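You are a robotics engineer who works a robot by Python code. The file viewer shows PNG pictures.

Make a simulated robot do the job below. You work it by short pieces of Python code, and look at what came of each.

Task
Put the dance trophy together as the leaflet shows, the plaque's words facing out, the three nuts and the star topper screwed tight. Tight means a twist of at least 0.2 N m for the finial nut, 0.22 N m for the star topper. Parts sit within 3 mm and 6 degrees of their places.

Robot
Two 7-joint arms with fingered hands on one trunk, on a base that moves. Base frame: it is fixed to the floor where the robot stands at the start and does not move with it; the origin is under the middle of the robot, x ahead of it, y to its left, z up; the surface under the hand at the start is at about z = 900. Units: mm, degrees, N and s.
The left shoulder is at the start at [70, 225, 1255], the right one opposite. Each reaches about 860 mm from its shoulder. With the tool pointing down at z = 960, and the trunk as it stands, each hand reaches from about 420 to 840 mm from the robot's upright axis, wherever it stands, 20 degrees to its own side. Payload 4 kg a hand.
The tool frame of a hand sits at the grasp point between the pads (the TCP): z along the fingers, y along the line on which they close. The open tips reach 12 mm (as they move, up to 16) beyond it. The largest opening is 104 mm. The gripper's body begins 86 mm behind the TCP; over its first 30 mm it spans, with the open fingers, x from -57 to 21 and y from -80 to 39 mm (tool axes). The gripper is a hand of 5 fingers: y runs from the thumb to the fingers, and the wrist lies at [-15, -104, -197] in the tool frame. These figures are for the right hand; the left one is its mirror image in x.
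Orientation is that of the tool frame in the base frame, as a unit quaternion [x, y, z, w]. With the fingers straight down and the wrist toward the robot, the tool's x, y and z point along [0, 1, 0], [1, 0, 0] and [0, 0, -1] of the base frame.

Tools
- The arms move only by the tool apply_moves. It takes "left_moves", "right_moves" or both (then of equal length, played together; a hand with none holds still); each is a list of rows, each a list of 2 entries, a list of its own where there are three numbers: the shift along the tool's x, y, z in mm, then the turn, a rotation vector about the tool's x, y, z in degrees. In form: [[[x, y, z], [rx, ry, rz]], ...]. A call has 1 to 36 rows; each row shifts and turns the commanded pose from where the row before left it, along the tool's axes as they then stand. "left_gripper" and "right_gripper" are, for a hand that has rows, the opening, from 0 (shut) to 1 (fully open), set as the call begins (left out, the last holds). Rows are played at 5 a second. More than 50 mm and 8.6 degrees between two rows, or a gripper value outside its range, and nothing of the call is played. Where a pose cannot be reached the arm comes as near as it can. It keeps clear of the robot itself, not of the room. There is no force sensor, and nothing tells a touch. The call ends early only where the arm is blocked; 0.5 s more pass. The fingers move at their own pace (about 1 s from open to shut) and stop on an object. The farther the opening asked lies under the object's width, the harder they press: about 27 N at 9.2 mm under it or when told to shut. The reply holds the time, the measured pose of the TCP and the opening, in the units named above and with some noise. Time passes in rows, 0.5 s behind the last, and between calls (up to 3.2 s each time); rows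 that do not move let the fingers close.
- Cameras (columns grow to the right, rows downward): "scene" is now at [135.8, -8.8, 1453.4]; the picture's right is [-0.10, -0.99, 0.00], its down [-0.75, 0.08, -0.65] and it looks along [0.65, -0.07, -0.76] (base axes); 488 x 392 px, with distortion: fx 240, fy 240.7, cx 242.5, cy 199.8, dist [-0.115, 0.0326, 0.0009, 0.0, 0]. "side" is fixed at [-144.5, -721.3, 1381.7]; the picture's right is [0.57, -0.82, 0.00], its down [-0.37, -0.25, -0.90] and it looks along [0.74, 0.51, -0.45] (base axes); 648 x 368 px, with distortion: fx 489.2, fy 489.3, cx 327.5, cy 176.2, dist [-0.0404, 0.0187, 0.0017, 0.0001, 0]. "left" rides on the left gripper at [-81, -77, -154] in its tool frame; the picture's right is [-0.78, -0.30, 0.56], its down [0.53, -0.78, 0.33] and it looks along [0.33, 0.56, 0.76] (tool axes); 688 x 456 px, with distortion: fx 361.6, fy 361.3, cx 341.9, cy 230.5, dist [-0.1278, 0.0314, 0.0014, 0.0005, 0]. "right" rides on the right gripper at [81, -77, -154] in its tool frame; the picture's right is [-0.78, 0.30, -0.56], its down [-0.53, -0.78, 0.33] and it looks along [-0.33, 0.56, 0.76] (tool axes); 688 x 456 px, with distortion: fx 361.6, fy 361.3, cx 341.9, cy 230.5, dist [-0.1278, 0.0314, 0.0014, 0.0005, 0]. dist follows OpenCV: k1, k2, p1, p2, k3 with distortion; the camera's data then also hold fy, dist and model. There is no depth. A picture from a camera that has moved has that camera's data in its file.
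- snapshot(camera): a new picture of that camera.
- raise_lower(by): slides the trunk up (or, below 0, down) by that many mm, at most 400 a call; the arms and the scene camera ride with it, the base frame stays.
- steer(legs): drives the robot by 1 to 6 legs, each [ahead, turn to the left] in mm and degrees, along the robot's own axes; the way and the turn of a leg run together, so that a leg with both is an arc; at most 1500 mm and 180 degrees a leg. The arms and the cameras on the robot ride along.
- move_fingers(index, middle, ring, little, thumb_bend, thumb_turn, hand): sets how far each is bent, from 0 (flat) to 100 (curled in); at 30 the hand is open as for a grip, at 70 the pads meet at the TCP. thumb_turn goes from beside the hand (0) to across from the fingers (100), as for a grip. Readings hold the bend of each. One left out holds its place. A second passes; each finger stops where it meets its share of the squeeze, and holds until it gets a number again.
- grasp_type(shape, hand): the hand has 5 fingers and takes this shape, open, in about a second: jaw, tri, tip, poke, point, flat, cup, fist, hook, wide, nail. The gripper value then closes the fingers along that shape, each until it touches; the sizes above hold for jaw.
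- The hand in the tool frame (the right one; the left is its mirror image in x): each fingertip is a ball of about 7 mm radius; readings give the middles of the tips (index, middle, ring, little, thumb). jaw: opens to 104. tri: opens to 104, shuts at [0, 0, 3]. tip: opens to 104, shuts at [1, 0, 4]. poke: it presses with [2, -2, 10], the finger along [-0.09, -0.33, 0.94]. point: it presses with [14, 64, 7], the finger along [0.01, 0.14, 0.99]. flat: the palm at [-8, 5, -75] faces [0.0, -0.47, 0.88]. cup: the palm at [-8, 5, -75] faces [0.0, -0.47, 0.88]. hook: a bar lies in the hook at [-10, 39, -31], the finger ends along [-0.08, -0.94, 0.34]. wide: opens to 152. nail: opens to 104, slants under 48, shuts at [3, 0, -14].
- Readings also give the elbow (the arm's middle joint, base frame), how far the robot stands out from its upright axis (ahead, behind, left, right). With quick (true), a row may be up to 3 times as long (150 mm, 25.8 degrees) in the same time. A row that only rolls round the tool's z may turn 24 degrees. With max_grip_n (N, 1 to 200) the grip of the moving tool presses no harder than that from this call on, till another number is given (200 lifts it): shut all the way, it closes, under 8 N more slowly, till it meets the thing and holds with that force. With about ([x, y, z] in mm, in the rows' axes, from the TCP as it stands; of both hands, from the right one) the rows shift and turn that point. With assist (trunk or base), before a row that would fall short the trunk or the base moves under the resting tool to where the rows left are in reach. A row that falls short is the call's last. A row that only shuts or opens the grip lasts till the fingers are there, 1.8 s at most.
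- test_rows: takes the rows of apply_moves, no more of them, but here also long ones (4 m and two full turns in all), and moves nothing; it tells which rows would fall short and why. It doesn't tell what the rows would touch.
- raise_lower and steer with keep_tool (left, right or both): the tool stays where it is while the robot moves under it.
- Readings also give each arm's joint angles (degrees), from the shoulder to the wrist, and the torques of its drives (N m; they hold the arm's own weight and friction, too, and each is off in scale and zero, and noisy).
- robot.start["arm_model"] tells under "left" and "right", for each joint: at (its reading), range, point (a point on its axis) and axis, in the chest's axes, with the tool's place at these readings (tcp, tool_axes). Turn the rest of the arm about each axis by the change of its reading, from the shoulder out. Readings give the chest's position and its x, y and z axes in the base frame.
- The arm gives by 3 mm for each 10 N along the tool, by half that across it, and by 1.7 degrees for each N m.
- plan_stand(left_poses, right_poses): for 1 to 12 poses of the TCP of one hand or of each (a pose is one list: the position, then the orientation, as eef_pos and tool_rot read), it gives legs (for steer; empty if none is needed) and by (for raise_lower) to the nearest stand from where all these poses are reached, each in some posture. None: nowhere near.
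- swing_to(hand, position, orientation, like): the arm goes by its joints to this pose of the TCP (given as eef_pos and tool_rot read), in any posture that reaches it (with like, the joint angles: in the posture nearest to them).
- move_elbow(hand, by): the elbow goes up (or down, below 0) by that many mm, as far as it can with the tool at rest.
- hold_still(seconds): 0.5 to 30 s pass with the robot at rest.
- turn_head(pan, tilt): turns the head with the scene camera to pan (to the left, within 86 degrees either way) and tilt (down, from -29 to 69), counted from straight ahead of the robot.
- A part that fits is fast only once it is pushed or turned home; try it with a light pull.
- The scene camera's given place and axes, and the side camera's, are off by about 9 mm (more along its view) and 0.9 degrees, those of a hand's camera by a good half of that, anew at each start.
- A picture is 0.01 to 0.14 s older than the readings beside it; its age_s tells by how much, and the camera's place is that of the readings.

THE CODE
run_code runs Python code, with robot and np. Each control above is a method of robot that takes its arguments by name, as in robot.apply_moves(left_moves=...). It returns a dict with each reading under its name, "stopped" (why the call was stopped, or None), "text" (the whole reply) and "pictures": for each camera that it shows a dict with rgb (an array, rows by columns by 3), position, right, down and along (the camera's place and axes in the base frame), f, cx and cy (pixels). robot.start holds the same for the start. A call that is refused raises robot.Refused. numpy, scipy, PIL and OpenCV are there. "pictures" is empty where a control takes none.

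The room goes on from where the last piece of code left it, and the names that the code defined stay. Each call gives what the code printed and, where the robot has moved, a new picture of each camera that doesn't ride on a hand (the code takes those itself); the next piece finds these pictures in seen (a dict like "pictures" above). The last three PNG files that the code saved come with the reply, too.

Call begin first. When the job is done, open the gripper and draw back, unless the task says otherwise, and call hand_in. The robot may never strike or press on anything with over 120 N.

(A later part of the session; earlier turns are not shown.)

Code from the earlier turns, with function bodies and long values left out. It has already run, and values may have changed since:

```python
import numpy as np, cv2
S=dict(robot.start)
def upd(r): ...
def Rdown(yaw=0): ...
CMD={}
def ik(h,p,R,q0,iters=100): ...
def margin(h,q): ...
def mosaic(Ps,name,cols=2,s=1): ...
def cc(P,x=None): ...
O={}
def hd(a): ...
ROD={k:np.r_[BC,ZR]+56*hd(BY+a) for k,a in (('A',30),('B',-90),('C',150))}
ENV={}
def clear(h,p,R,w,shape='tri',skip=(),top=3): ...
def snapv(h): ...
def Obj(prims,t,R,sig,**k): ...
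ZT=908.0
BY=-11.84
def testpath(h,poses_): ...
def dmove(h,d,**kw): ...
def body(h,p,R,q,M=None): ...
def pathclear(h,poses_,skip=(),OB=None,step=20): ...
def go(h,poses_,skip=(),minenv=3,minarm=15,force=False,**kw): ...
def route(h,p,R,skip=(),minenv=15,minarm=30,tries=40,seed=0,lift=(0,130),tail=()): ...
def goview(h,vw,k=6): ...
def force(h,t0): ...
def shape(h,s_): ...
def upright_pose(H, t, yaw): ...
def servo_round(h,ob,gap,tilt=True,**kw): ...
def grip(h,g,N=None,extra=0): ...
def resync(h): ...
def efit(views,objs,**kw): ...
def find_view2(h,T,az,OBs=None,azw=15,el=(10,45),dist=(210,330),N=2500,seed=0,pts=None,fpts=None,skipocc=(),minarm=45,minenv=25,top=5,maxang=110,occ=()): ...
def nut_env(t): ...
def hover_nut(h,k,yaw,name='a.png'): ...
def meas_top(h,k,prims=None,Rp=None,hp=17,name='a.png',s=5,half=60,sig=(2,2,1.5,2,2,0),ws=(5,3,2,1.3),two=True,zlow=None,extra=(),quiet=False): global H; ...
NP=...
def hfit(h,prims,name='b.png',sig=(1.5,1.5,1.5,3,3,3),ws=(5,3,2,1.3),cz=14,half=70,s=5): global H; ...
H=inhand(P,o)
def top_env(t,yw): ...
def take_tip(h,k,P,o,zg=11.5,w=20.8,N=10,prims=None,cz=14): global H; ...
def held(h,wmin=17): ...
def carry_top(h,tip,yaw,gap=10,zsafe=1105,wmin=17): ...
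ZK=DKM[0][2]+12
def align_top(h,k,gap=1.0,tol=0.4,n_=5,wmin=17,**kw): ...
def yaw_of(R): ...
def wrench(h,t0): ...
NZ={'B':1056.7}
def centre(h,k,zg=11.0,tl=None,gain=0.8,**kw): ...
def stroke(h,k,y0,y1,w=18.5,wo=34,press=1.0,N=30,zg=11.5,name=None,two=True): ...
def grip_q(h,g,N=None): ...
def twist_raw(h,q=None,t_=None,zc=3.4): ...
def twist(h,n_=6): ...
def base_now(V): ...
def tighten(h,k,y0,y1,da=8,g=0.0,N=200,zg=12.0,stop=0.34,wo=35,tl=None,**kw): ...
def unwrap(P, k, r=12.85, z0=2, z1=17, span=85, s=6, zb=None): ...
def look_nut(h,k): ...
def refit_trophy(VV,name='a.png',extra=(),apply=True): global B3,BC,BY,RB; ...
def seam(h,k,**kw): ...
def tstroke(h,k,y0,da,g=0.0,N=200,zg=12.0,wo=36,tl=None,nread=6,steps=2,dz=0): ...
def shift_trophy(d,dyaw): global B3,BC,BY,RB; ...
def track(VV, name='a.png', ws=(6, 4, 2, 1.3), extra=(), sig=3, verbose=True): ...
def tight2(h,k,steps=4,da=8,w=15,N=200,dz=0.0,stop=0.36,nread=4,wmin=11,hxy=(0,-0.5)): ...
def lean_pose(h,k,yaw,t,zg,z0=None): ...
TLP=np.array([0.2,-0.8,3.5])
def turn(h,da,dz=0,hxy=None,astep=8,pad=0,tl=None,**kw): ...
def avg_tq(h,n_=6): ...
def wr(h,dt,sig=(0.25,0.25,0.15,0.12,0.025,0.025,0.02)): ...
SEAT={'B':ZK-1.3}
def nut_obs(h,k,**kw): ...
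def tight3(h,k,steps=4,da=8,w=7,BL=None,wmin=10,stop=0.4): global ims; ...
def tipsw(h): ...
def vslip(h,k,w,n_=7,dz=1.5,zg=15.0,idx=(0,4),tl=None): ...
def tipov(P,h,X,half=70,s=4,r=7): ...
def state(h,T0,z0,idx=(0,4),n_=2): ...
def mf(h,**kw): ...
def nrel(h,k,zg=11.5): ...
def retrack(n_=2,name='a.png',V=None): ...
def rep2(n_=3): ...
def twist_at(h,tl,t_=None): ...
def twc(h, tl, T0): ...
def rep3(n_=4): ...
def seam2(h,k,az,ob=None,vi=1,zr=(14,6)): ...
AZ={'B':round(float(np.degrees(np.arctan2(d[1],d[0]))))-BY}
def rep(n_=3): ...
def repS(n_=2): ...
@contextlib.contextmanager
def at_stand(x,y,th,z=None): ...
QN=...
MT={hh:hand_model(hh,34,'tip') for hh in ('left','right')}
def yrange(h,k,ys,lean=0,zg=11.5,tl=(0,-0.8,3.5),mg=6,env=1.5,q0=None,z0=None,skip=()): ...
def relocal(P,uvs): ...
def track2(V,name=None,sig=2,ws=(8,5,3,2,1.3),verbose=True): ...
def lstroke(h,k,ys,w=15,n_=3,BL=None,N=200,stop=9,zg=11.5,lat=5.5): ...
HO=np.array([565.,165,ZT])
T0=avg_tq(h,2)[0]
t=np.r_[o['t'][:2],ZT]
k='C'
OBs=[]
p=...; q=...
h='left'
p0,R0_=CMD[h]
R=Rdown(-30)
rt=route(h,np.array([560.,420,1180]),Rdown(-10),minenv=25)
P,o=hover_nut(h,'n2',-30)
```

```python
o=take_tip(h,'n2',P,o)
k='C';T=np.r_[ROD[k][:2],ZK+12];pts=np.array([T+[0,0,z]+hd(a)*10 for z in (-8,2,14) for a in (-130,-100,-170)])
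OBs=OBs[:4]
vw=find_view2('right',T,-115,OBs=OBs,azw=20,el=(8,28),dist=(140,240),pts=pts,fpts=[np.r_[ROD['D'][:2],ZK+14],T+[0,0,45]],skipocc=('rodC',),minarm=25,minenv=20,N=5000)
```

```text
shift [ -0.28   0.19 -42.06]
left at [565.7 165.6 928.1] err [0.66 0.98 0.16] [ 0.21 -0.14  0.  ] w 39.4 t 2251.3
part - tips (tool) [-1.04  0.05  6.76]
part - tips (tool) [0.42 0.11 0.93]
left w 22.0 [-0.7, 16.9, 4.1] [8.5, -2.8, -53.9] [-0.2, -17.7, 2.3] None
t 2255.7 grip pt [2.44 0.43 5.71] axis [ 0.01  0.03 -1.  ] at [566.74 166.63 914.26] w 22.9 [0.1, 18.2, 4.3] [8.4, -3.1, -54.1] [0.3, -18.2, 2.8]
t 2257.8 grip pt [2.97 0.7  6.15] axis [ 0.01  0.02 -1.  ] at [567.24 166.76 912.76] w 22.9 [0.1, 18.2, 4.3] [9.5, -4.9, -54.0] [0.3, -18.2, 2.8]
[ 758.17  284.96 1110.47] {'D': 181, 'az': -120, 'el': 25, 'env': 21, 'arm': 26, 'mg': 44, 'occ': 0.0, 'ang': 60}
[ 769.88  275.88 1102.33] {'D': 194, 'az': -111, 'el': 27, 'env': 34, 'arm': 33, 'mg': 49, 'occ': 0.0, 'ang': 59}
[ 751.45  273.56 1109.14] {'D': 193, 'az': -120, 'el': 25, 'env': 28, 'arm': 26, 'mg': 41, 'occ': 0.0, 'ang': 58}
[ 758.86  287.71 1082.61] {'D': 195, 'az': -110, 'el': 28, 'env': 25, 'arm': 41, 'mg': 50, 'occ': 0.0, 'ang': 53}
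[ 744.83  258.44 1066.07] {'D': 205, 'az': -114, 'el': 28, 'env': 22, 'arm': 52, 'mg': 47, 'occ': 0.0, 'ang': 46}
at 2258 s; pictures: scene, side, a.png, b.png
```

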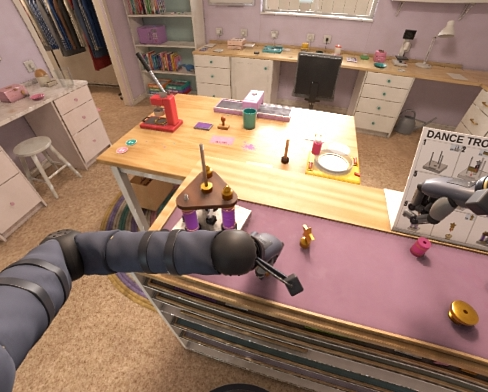

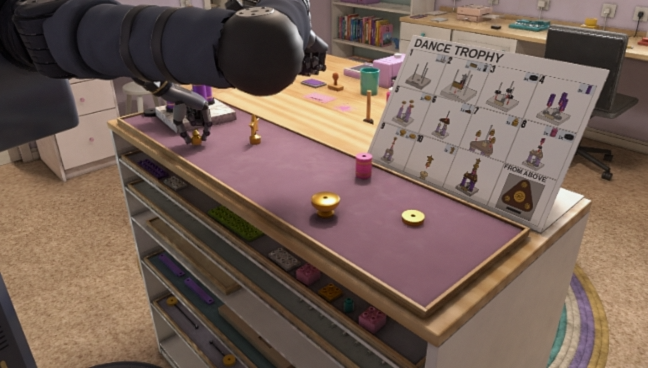

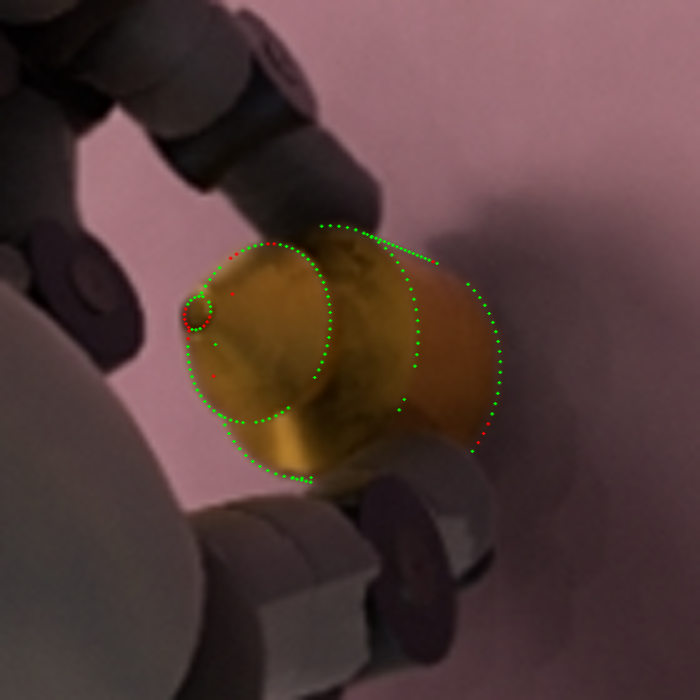

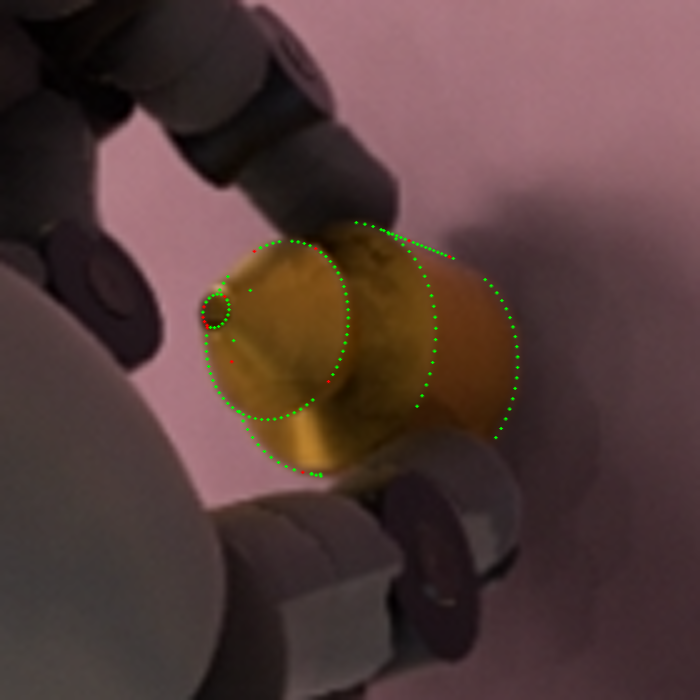

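```python
dmove(h,[0,0,-8.5],step=2,pad=2,verbose=False);grip_q(h,26/104);grip_q(h,38/104);dmove(h,[0,0,30],step=10,pad=1,verbose=False);turn(h,12)
P=snapv(h);t=np.r_[o['t'][:2],ZT];o=efit([P],[Obj(NP,t,np.eye(3),[3,3,0.3,0,0,0],self=['n2'],name='n2',step=1)],ws=(6,4,2,1.3),verbose=True)[0]
o=take_tip(h,'n2',P,o,zg=11)
```

```text
cams [[-0.01, 0.02, 0.87]]
n2 t [567.45 166.2  907.69] d [ 0.21 -0.56 -0.31  0.   -0.    0.  ] sd [0.55 0.53 0.28 0.   0.   0.  ] inl [(0, 140, 165)]
shift [  2.28   2.62 -24.52]
left at [567.2 167.1 927.2] err [0.27 0.53 0.36] [ 0.02 -0.41 -0.3 ] w 38.3 t 2264.1
part - tips (tool) [-1.35  0.06  5.86]
part - tips (tool) [0.09 0.31 0.77]
left w 21.5 [-0.4, 16.3, 4.1] [7.9, -4.5, -52.9] [0.0, -19.7, 2.8] None
t 2268.4 grip pt [ 0.84 -1.33  5.07] axis [ 0.03  0.02 -1.  ] at [565.08 166.9  914.73] w 21.9 [0.3, 17.2, 3.7] [7.3, -3.1, -56.3] [0.0, -19.7, 2.8]
t 2270.5 grip pt [ 1.01 -1.31  6.28] axis [ 0.04  0.02 -1.  ] at [566.74 166.24 914.63] w 17.9 [0.1, 16.8, 4.8] [9.6, -4.5, -50.5] [-0.7, -20.3, 3.1]
at 2271 s; pictures: scene, side, a.png, b.png
```

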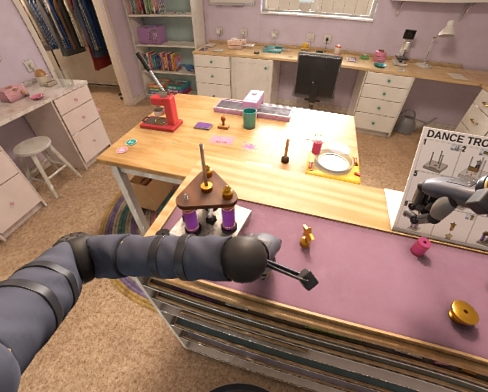

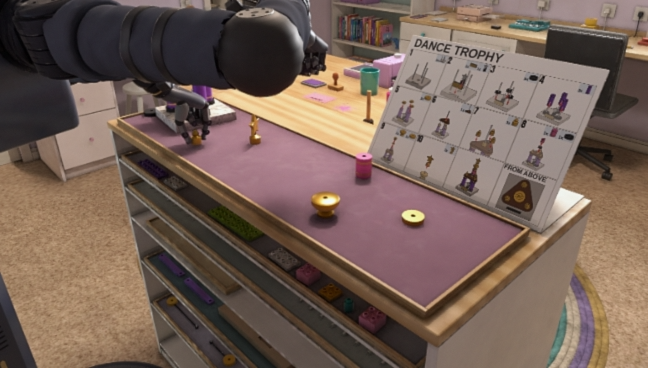

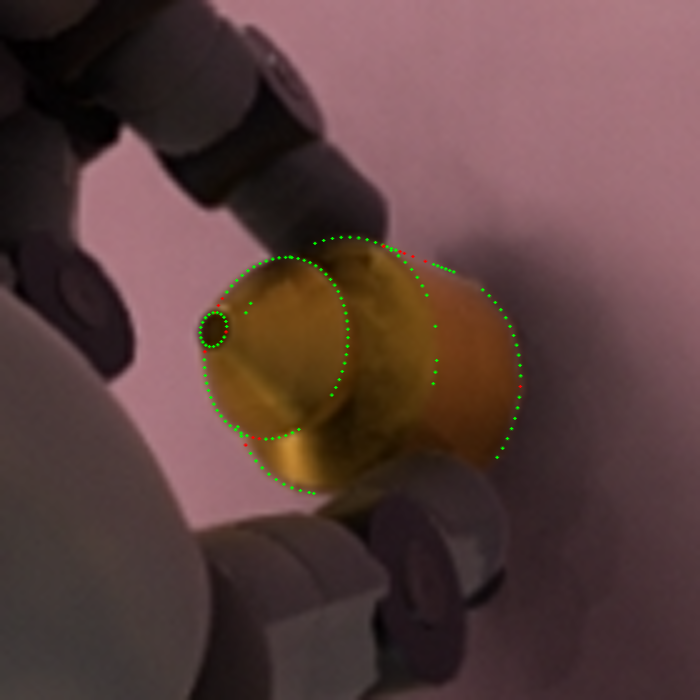

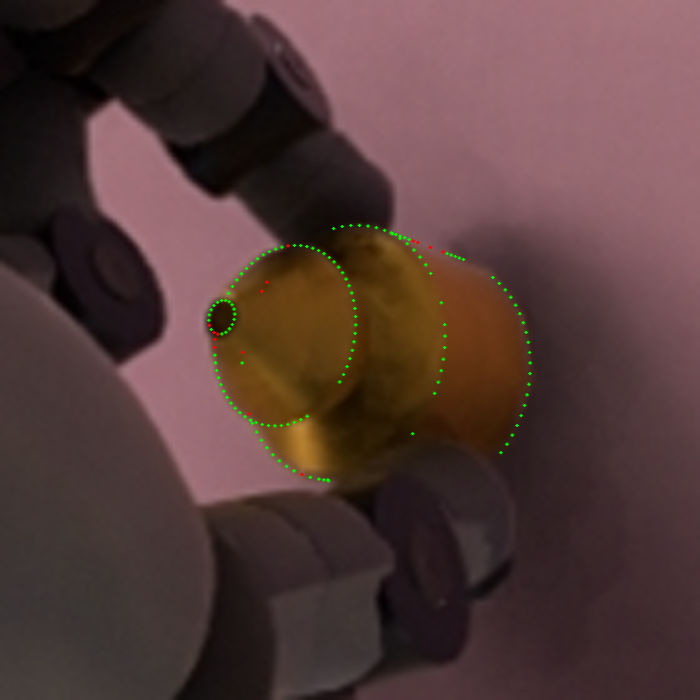

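```python
dmove(h,[0,0,-3],verbose=False);grip(h,17.6/104,10);upd(robot.hold_still(seconds=0.8));o=hfit(h,NP,'a.png')
for i in range(2):
    upd(robot.apply_moves(**{h+'_moves':[[[8,0,0],[0,0,0]],[[-8,0,0],[0,0,0]],[[0,0,-15],[0,0,0]],[[0,0,15],[0,0,0]]]*2}));o=hfit(h,NP,'b.png')
```

```text
left w 20.0 [0.0, 15.8, 4.2] [8.7, -4.6, -56.2] [-0.4, -17.8, 3.0] None
t 2272.9 grip pt [ 0.9  -1.43  6.11] axis [ 0.06  0.04 -1.  ] at [565.79 165.77 911.28] w 18.5 [0.0, 15.8, 4.2] [8.2, -2.3, -59.7] [0.4, -19.3, 3.4]
t 2275.0 grip pt [ 0.8  -1.51  6.35] axis [ 0.07  0.05 -1.  ] at [564.98 167.29 911.1 ] w 19.0 [-0.5, 16.6, 4.7] [7.8, -3.0, -52.1] [0.4, -19.3, 3.4]
t 2277.1 grip pt [ 0.43 -1.38  5.93] axis [ 0.08  0.04 -1.  ] at [565.07 165.61 911.59] w 19.0 [-0.6, 16.0, 3.4] [8.5, -4.5, -54.6] [0.4, -19.3, 3.4]
at 2277 s; pictures: scene, side, a.png, b.png
```

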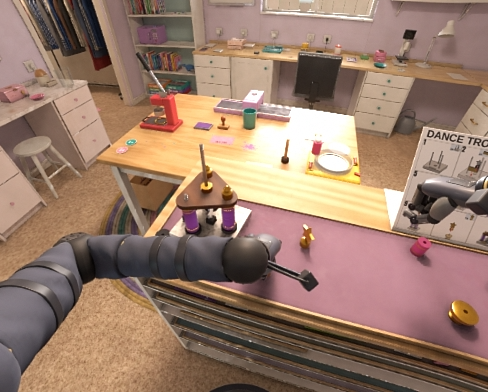

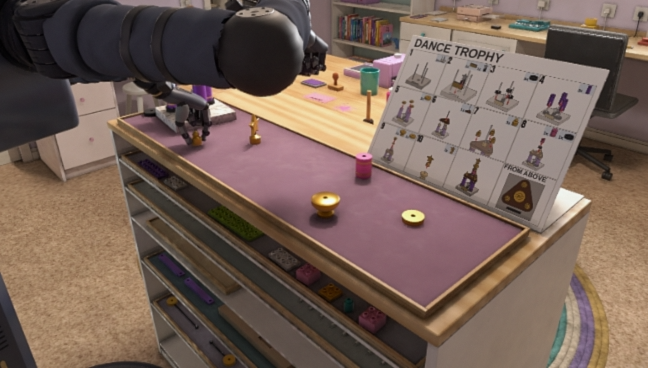

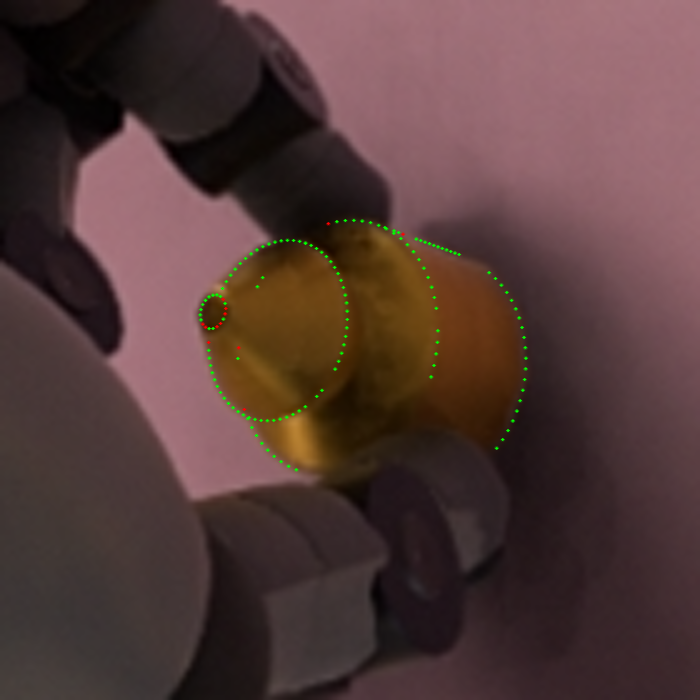

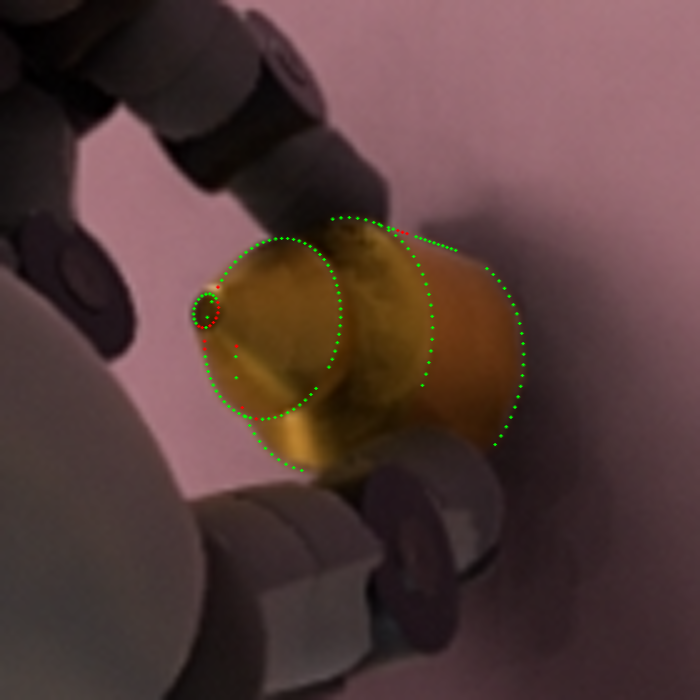

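```python
carry_top(h,ROD['C'],12,gap=10,zsafe=1110,wmin=14);o=hfit(h,NP,'a.png')
resync('right');VIEWC=goview('right',[vw[3],vw[1],vw[4]]);resync('right');resync(h)
track2([snapv(h),snapv('right')],name='a.png');ob=meas_top(h,'C',name='b.png',ws=(7,5,3,2,1.3))
```

```text
path (30.4, 'mat') 174 left at [ 566.3  166.1 1020.9] err [-0.32  0.71  0.9 ] [ 0.23 -0.12 -0.39] w 17.6 t 2279.2
path (12.1, 'rodD') 183 left at [ 667.   362.1 1128.5] err [ 1.32 -0.52  2.31] [ 0.29 -0.37 -0.23] w 17.6 t 2284.0
path (16.2, 'rodD') 314 left at [ 667.2  363.8 1093.5] err [ 1.52  1.18 -0.72] [-0.16 -0.01 -0.22] w 17.8 t 2285.7
t 2285.7 grip pt [ 1.41 -0.24  8.22] axis [ 0.11  0.05 -0.99] at [ 665.47  365.02 1076.23] w 17.8 [0.3, 15.9, 4.4] [8.3, -2.9, -56.6] [0.4, -19.3, 3.4]
{'D': 195, 'az': -110, 'el': 28, 'env': 25, 'arm': 41, 'mg': 50, 'occ': 0.0, 'ang': 53}
path (25.3, 'nA') 56 right at [ 761.4  286.3 1082. ] err [ 2.54 -1.41 -0.61] [-0.32  0.22 -0.44] w 96.1 t 2289.4
moved [-0.5  0.7] -0.05 now [699.9 321.1] -20.0
off [ 1.52 -1.14 10.29] sd [0.24 0.27 0.13] tilt [-0.48  2.57] rod shift [-0.09  0.07] deck d [ 0.04  0.02 -0.01] cams [[0.5, -0.5, 1.2], [-0.5, 0.3, 0.3]]
at 2289 s; pictures: scene, side, a.png, b.png
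```

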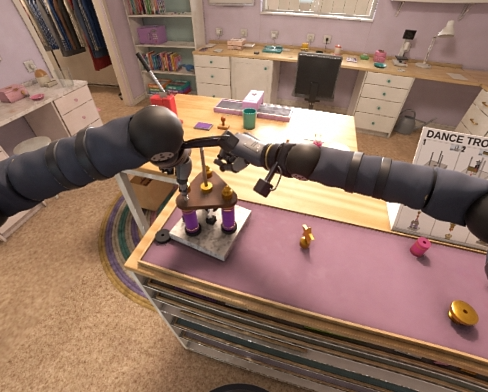

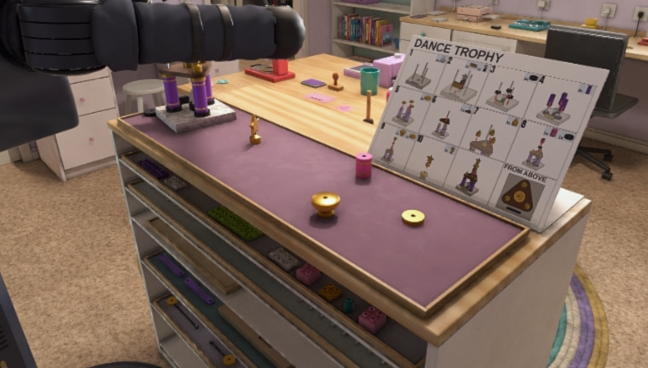

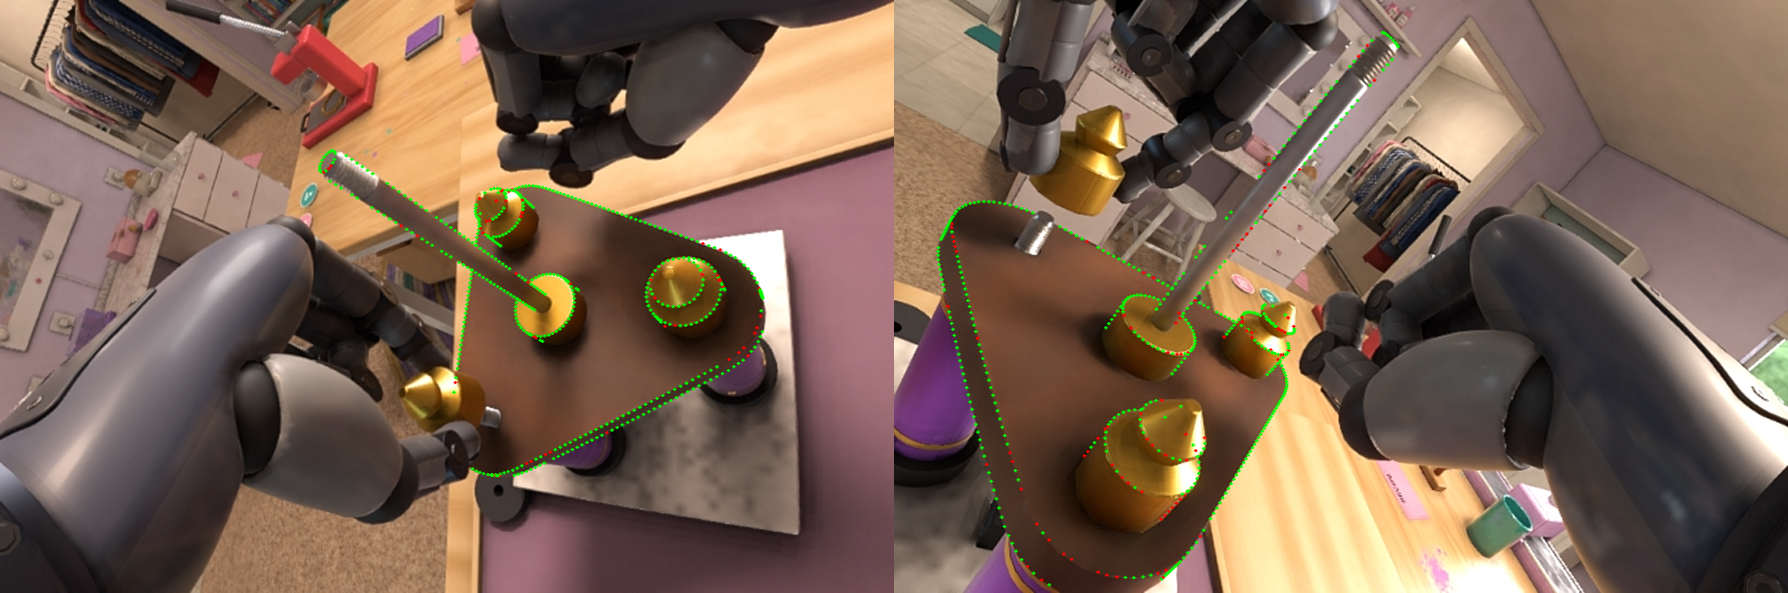

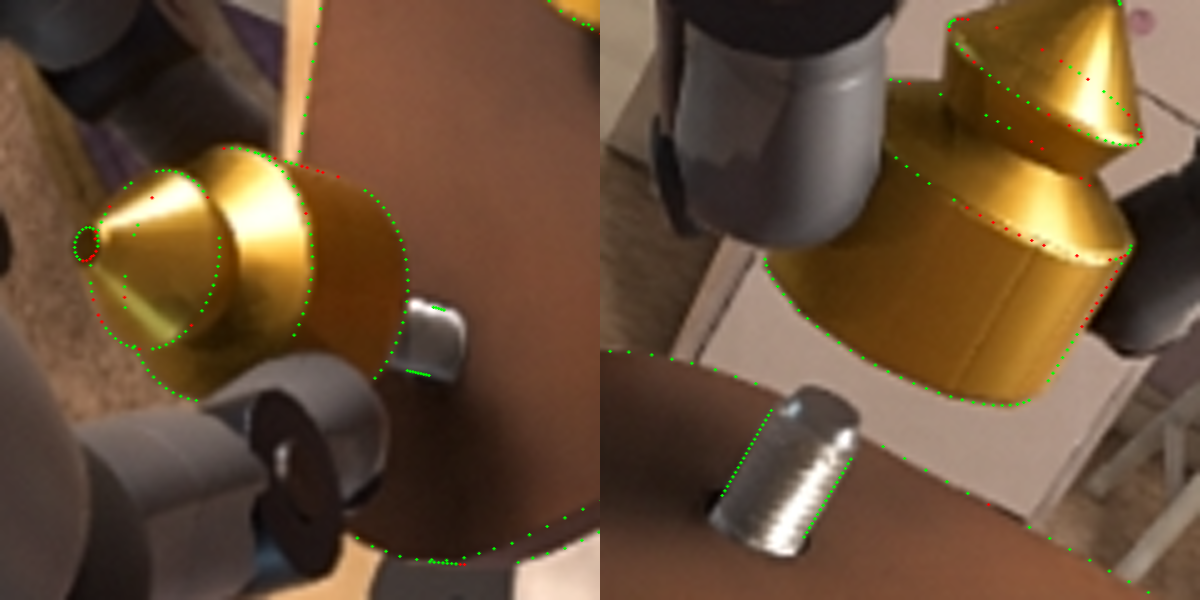

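```python
servo_round(h,ob,1.5,tilt=False,verbose=False)
for i in range(4):
    ob=meas_top(h,'C',name='b.png')
    if np.linalg.norm(ob['off'][:2])<0.5: break
    dmove(h,np.r_[-0.7*ob['off'][:2],0.6*(1.3-ob['off'][2])],pad=1,verbose=False)
for dz in (4.5,4.5,4.0):
    dmove(h,[0,0,-dz],step=1.5,pad=1,verbose=False);ob=meas_top(h,'C',name='b.png')
    if np.degrees(np.linalg.norm(ob['R'][:2,2]))>6: break
NZ['C']=ob['t'][2];print(NZ['C']-ZK,S[h+'_gripper_width'],H[0])
```

```text
off [0.15 0.81 1.77] sd [0.24 0.28 0.14] tilt [0.26 2.15] rod shift [-0.05  0.08] deck d [ 0.1  0.1 -0. ] cams [[-0.5, -0.1, 1.9], [0.1, -0.6, 0.4]]
off [0.43 0.98 1.83] sd [0.24 0.28 0.13] tilt [-0.75  2.15] rod shift [-0.06  0.05] deck d [ 0.11  0.11 -0.  ] cams [[-0.5, -0.1, 1.8], [0.1, -0.6, 0.4]]
off [-0.36 -0.4   0.43] sd [0.24 0.28 0.14] tilt [-0.06  2.83] rod shift [-0.04  0.03] deck d [0.1  0.1  0.06] cams [[-0.4, 0.0, 1.0], [0.1, -0.7, 0.4]]
off [ 0.17 -0.23  1.24] sd [0.24 0.28 0.14] tilt [-1.17  2.53] rod shift [-0.16  0.07] deck d [0.01 0.15 0.05] cams [[0.4, -0.4, 1.3], [0.0, -0.6, 0.4]]
off [-0.25 -0.01 -3.52] sd [0.24 0.29 0.14] tilt [-0.72  1.32] rod shift [-0.02  0.01] deck d [0.14 0.17 0.03] cams [[-0.7, -0.3, 2.0], [0.1, -0.6, 0.4]]
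off [-0.55 -0.21 -8.35] sd [0.28 0.29 0.14] tilt [-1.08  1.34] rod shift [0. 0.] deck d [-0.13  0.1   0.08] cams [[0.7, 0.2, 1.0], [-0.1, -0.7, 0.5]]
off [  0.27   0.1  -11.7 ] sd [0.27 0.29 0.15] tilt [-0.39  0.27] rod shift [0. 0.] deck d [ 0.03 -0.03  0.01] cams [[-0.1, 0.8, 1.1], [-0.0, -0.7, 0.5]]
3.240481044774242 17.2 [ 0.17 -0.66 17.98]
at 2297 s; pictures: scene, side, b.png
```

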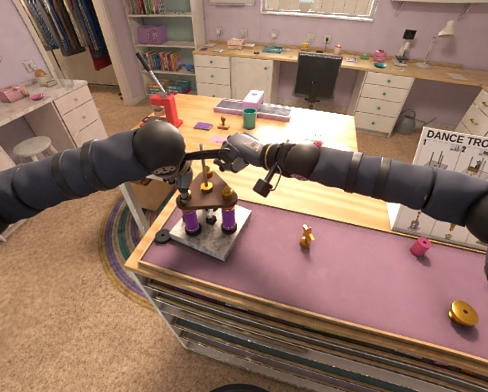

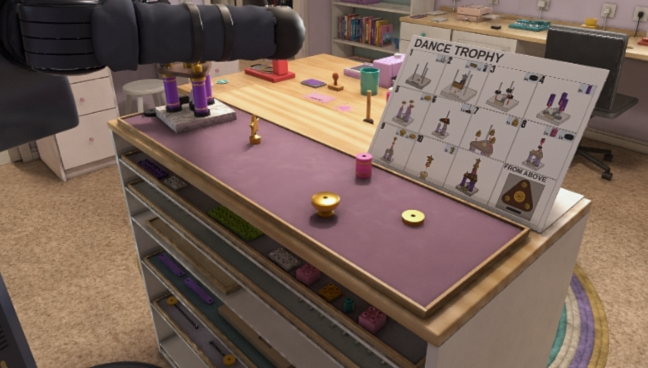

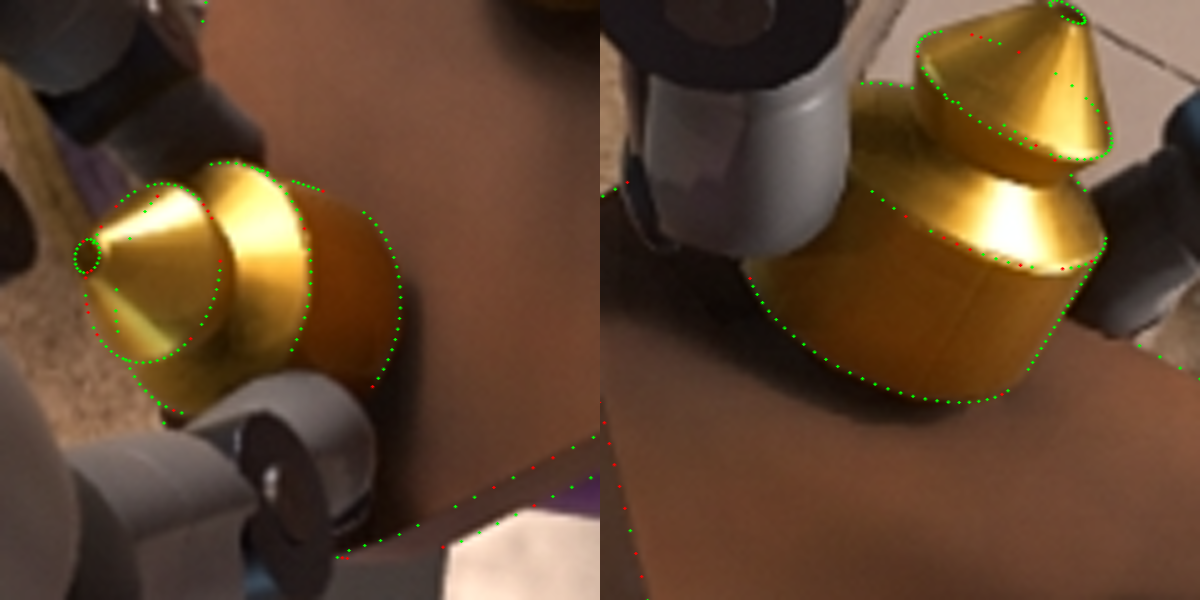

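```python
k='C';grip_q(h,34/104);TLL=TLP*[-1,1,1];c_=np.r_[ROD[k][:2],NZ[k]+11.5];go(h,[(c_-Rdown(12)@TLL,Rdown(12))],pad=1,minenv=1)
for y1 in (30,38,45,52): print(y1,testpath(h,[(c_-Rdown(y)@TLL,Rdown(y)) for y in np.linspace(12,y1,4)])[:110],pathclear(h,[(c_-Rdown(y)@TLL,Rdown(y)) for y in np.linspace(12,y1,4)],skip=('rodC',)))
print(pathclear(h,[(c_-Rdown(y)@TLL,Rdown(y)) for y in np.linspace(12,-14,4)],skip=('rodC','deck')))
```

```text
path (7.2, 'deck') 58 left at [ 665.3  364.4 1071.1] err [ 0.7   0.08 -0.2 ] [0.32 0.03 0.34] w 34.0 t 2298.8
30 every row is in reach {'ik': True, 'env': (7.2, 'deck'), 'arm': 58, 'mg': 5, 'q': array([  76.35,   37.98,  -71.1 ,  116.4 ,   46.58, -110.42,   93.81])}
38 every row is in reach {'ik': True, 'env': (7.2, 'deck'), 'arm': 58, 'mg': 0, 'q': array([  77.51,   35.6 ,  -72.46,  114.27,   47.42, -115.  ,  101.31])}
45 every row is in reach {'ik': True, 'env': (7.2, 'deck'), 'arm': 58, 'mg': 0, 'q': array([  84.05,   34.64,  -80.19,  112.06,   53.4 , -114.72,  111.36])}
52 every row is in reach {'ik': True, 'env': (7.2, 'deck'), 'arm': 52, 'mg': 0, 'q': array([  89.55,   33.06,  -86.72,  109.6 ,   59.32, -114.33,  120.37])}
{'ik': True, 'env': (11.2, 'rodD'), 'arm': 44, 'mg': 18, 'q': array([ 74.63,  51.33, -68.59, 118.97,  57.57, -78.74,  50.55])}
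at 2299 s; pictures: scene, side
```

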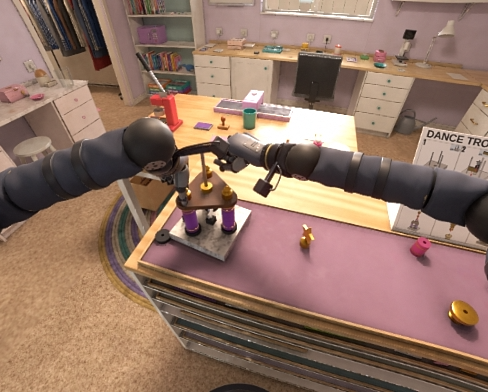

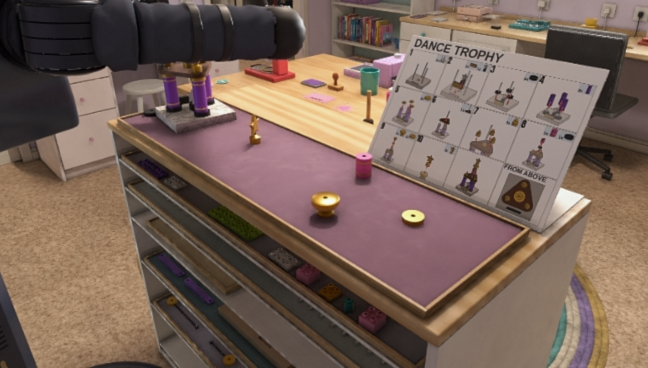

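```python
for i in range(6): stroke(h,k,44,-12,name='b.png')
```

```text
C gap 3.58 e [-0.82 -0.62 -1.58] cams [ 0.5 -0.2  1.4] w 22.2 23.1 tq end [-1.16  0.83  0.09] t 2304.7
C gap 3.49 e [ 0.43  0.13 -1.14] cams [0.5 0.4 1.2] w 21.3 20.9 tq end [-0.85  0.85  0.11] t 2312.3
C gap 3.23 e [-0.61  0.69  0.2 ] cams [-0.5  0.7  0.6] w 21.9 18.3 tq end [-0.53  0.14 -0.04] t 2319.9
C gap 3.09 e [-0.07  0.23  0.22] cams [-0.8  0.7  1.3] w 20.7 20.4 tq end [-0.6   0.52 -0.01] t 2327.0
C gap 3.0 e [ 0.64 -0.78 -0.68] cams [-0.1 -0.1  1.3] w 19.0 18.3 tq end [-0.6   0.18  0.  ] t 2334.2
C gap 2.75 e [-0.46  0.91  0.13] cams [0.2 0.5 1.6] w 18.2 19.9 tq end [-0.45  0.4  -0.05] t 2341.2
at 2341 s; pictures: scene, side, b.png
```

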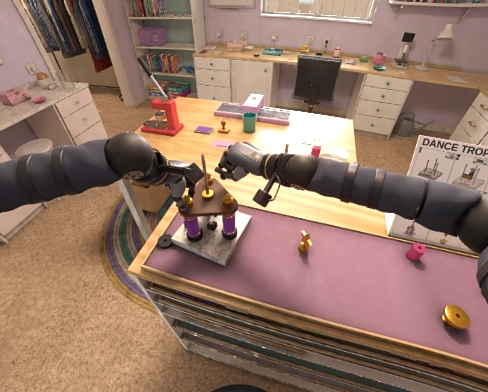

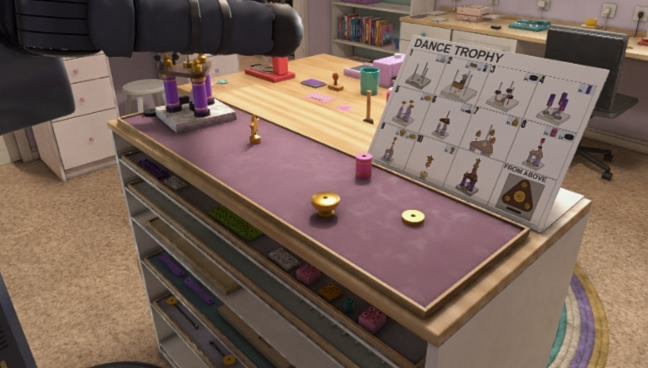

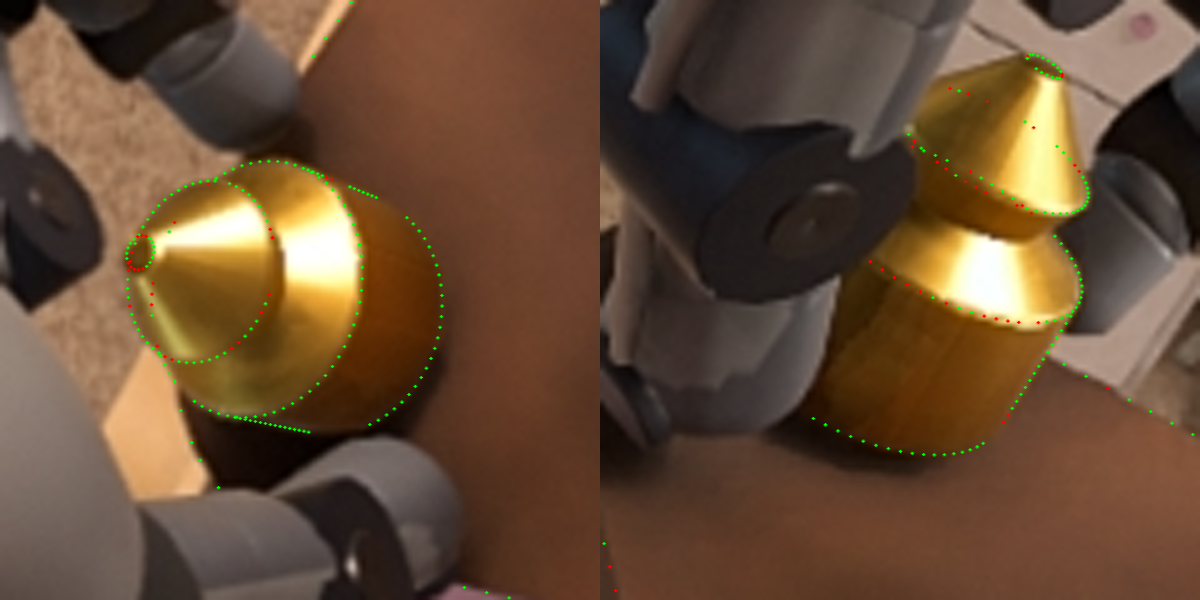

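```python
for i in range(24):
    stroke(h,k,44,-12,w=18,name='b.png')
    if NZ[k]-ZK<-0.75: break
```

```text
C gap 2.61 e [ 0.89 -0.7  -0.88] cams [-0.3  1.   0.8] w 22.8 20.9 tq end [-0.62  0.58  0.  ] t 2348.4
C gap 2.28 e [-0.7   0.18 -0.54] cams [0.6 0.2 1.4] w 21.8 20.5 tq end [-0.6   0.37 -0.01] t 2356.3
C gap 2.27 e [ 0.64 -0.45  1.11] cams [-0.1  0.7  1.5] w 22.0 21.5 tq end [-0.91  0.58  0.  ] t 2363.5
C gap 2.11 e [-0.32  0.14 -0.21] cams [ 0.5 -0.8  1.3] w 20.7 22.7 tq end [-0.95  0.28 -0.1 ] t 2369.9
C gap 1.94 e [ 0.05 -0.34 -0.58] cams [-0.3  0.2  1.1] w 21.4 22.6 tq end [-1.06  0.83  0.12] t 2376.7
C gap 1.71 e [-0.68  0.22 -0.43] cams [-0.1  0.6  0.8] w 21.4 22.1 tq end [-0.79  0.64  0.09] t 2383.8
C gap 1.79 e [-0.09 -0.43 -0.35] cams [0.2 0.9 1.8] w 21.6 20.9 tq end [-1.1   0.74  0.  ] t 2390.4
C gap 1.55 e [ 1.03 -0.81  0.09] cams [-0.2  0.4  1.8] w 23.2 22.9 tq end [-0.98  0.67 -0.02] t 2397.6
C gap 1.34 e [-0.41  1.02 -0.98] cams [-0.1 -0.   0.8] w 19.6 20.9 tq end [-0.87  0.09  0.  ] t 2405.5
C gap 1.05 e [ 0.91 -0.19 -1.43] cams [-0.   0.3  2.1] w 24.0 22.1 tq end [-1.04  0.46  0.01] t 2413.0
C gap 1.09 e [-0.11 -0.78 -0.02] cams [-0.2  0.4  0.7] w 23.3 21.2 tq end [-1.02  0.51  0.07] t 2420.3
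C gap 0.83 e [-0.7   0.8   0.08] cams [0.2 0.3 1.3] w 22.8 20.8 tq end [-1.03  0.68  0.01] t 2427.9
C gap 0.82 e [ 0.12 -0.38  0.73] cams [0.1 0.3 1.1] w 20.3 20.8 tq end [-0.54  0.55 -0.01] t 2434.7
C gap 0.46 e [-0.51  0.78  0.35] cams [0.1 1.3 1.2] w 21.1 20.5 tq end [-0.48  0.62  0.  ] t 2441.8
C gap 0.49 e [ 0.7  -0.1   0.21] cams [-0.7  0.4  1.2] w 20.7 20.1 tq end [-0.61  0.63  0.05] t 2449.1
C gap 0.13 e [-0.29 -1.19 -0.47] cams [0.6 0.7 0.7] w 22.1 20.5 tq end [-0.76  0.41 -0.06] t 2456.2
C gap 0.09 e [0.79 0.11 0.66] cams [-0.3  0.2  2.2] w 22.0 20.1 tq end [-0.78  0.2   0.  ] t 2463.5
C gap 0.02 e [ 0.37  0.06 -1.67] cams [0.3 0.4 1.8] w 22.0 20.3 tq end [-0.84  0.56 -0.08] t 2471.2
C gap -0.31 e [-0.68  0.43 -0.11] cams [ 0.2 -0.5  1.6] w 22.1 22.2 tq end [-1.15  0.09 -0.12] t 2478.5
C gap -0.45 e [ 0.28 -0.22 -0.44] cams [-0.4 -0.1  0.8] w 20.6 19.3 tq end [-0.68 -0.05 -0.05] t 2484.8
C gap -0.44 e [ 0.43 -0.9  -0.49] cams [0.2 0.2 1.3] w 21.5 20.6 tq end [-0.83  0.1   0.  ] t 2492.1
C gap -0.81 e [-0.49  0.2  -0.55] cams [0.9 0.6 1.4] w 21.0 18.7 tq end [-1.08  0.78  0.07] t 2499.3
at 2499 s; pictures: scene, side, b.png
```

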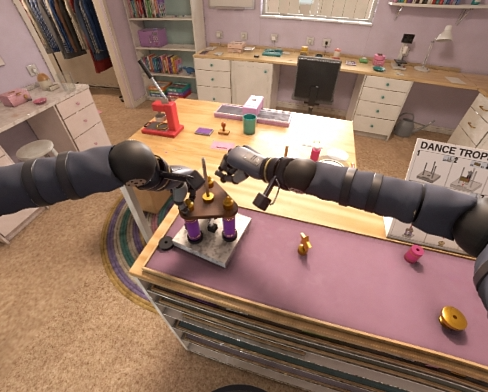

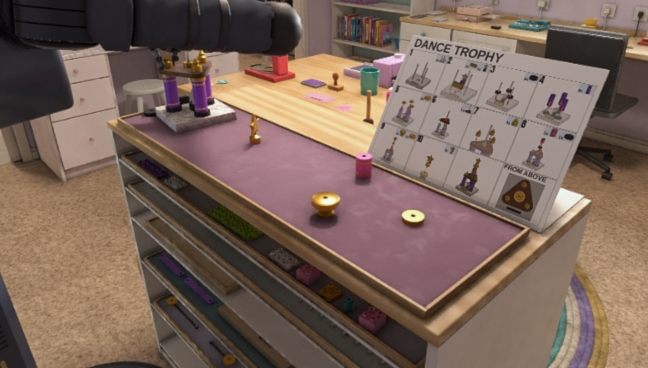

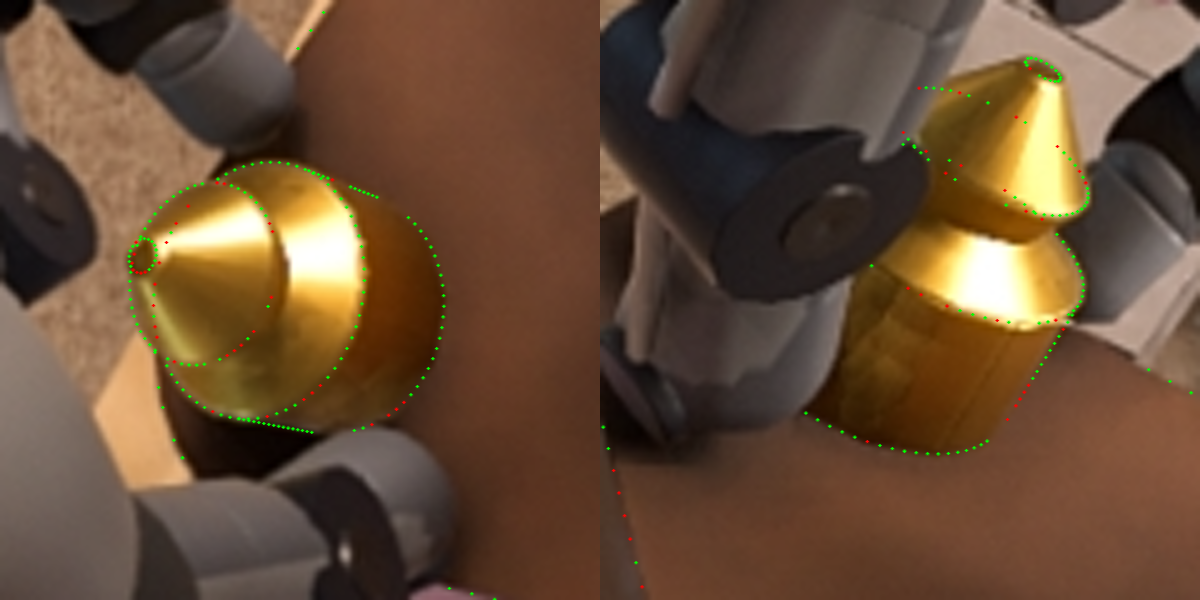

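```python
grip_q(h,34/104);turn(h,44-yaw_of(CMD[h][1]),dz=0.7);BLC={}
for y in range(36,-13,-8):
    turn(h,y-yaw_of(CMD[h][1]));BLC[y]=twist(h,4)[0]
print({y:round(v,3) for y,v in BLC.items()})
d=cc(snapv('right'))['position']-ROD['C'];AZ['C']=round(float(np.degrees(np.arctan2(d[1],d[0]))))-BY+10
ims=[]
for i in range(3): lstroke(h,k,(36,28,20,12,4,-4,-12),w=17,BL=BLC,n_=2)
def strips(ims,name='b.png',g=2.0,x0=150,x1=800):
    out=[]
    for im in ims:
        im=im.copy();im[40:62]=np.clip(128+(im[40:62].astype(float)-128)*g,0,255);out.append(im[20:,x0:x1])
    mosaic(out,name,1)
strips(ims)
```

```text
{36: -0.055, 28: -0.014, 20: -0.012, 12: -0.036, 4: -0.079, -4: -0.072, -12: -0.038}
C [700.5 320.8] [(28, -0.01, -0.4, -0.9), (20, 0.07, -0.3, 1.0), (12, 0.04, -0.5, 0.1), (4, -0.04, 1.8, -0.3), (-4, -0.02, 0.0, 0.4), (-12, 0.03, -0.9, -0.3)]
C [700.3 320.5] [(28, 0.04, -0.8, -2.0), (20, 0.05, 0.8, 0.1), (12, 0.05, 1.2, -1.2), (4, -0.0, 0.9, 2.3), (-4, 0.04, -1.0, 0.6), (-12, -0.05, 1.8, -0.5)]
C [700.  320.7] [(28, 0.03, 0.7, 0.2), (20, 0.01, 0.1, 0.3), (12, 0.02, -0.6, 1.2), (4, -0.04, -0.8, -0.2), (-4, -0.02, -0.5, -0.4), (-12, -0.03, -1.4, 0.5)]
at 2562 s; pictures: scene, side, b.png
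```

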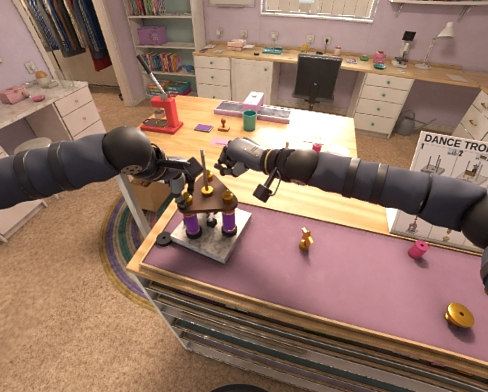

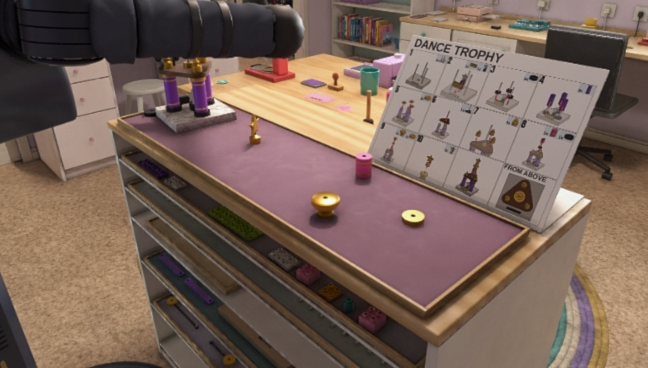

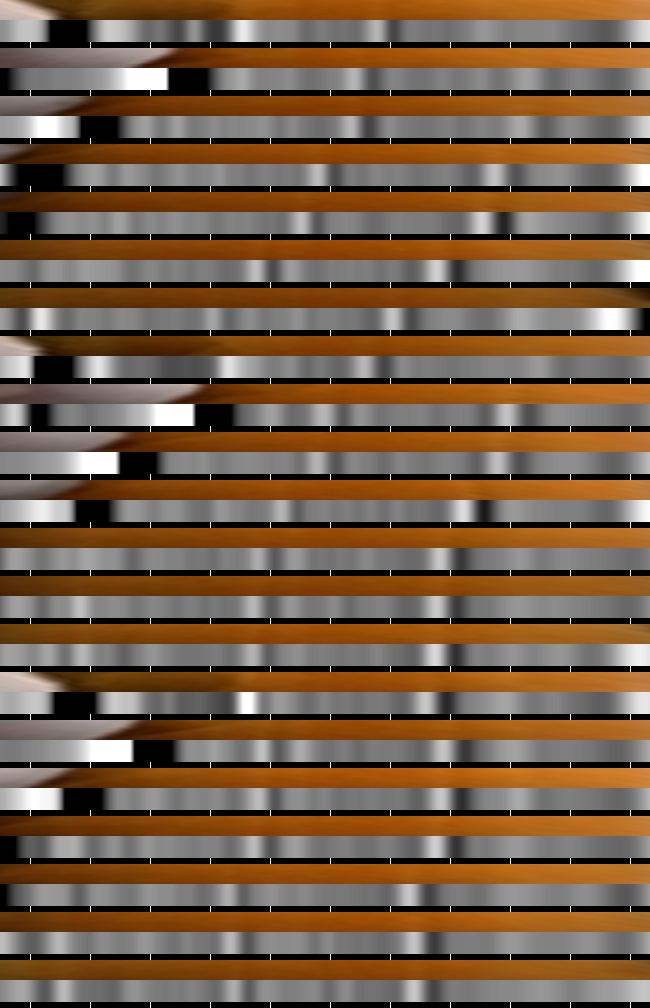

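```python
print(NZ[k]-ZK);SEAT['C']=ZK-1.25;ENV['nC']=nut_env(np.r_[ROD['C'][:2],ZK-1.3])
ims=[]
for i in range(3): lstroke(h,k,(36,28,20,12,4,-4,-12),w=13.5,BL=BLC,n_=2)
strips(ims)
```

```text
-1.3651448962477843
C [700.1 320.5] [(28, -0.01, 1.8, -0.9), (20, 0.01, -0.3, -0.5), (12, 0.03, -0.8, -0.3), (4, 0.01, -1.1, -0.7), (-4, -0.02, 0.1, -0.6), (-12, 0.04, -1.3, -0.4)]
C [699.9 321.5] [(28, 0.0, -0.7, -0.6), (20, 0.15, 0.9, -0.1), (12, 0.08, 0.6, -0.5), (4, 0.12, 0.7, -0.9), (-4, -0.0, -1.3, -0.2), (-12, 0.01, 0.2, -0.2)]
C [699.5 321.2] [(28, 0.06, -0.7, -0.2), (20, 0.03, 0.3, -1.1), (12, 0.02, 0.9, 0.0), (4, -0.04, -1.8, 0.5), (-4, 0.04, -1.5, -0.5), (-12, -0.03, -1.5, -0.3)]
at 2602 s; pictures: scene, side, b.png
```

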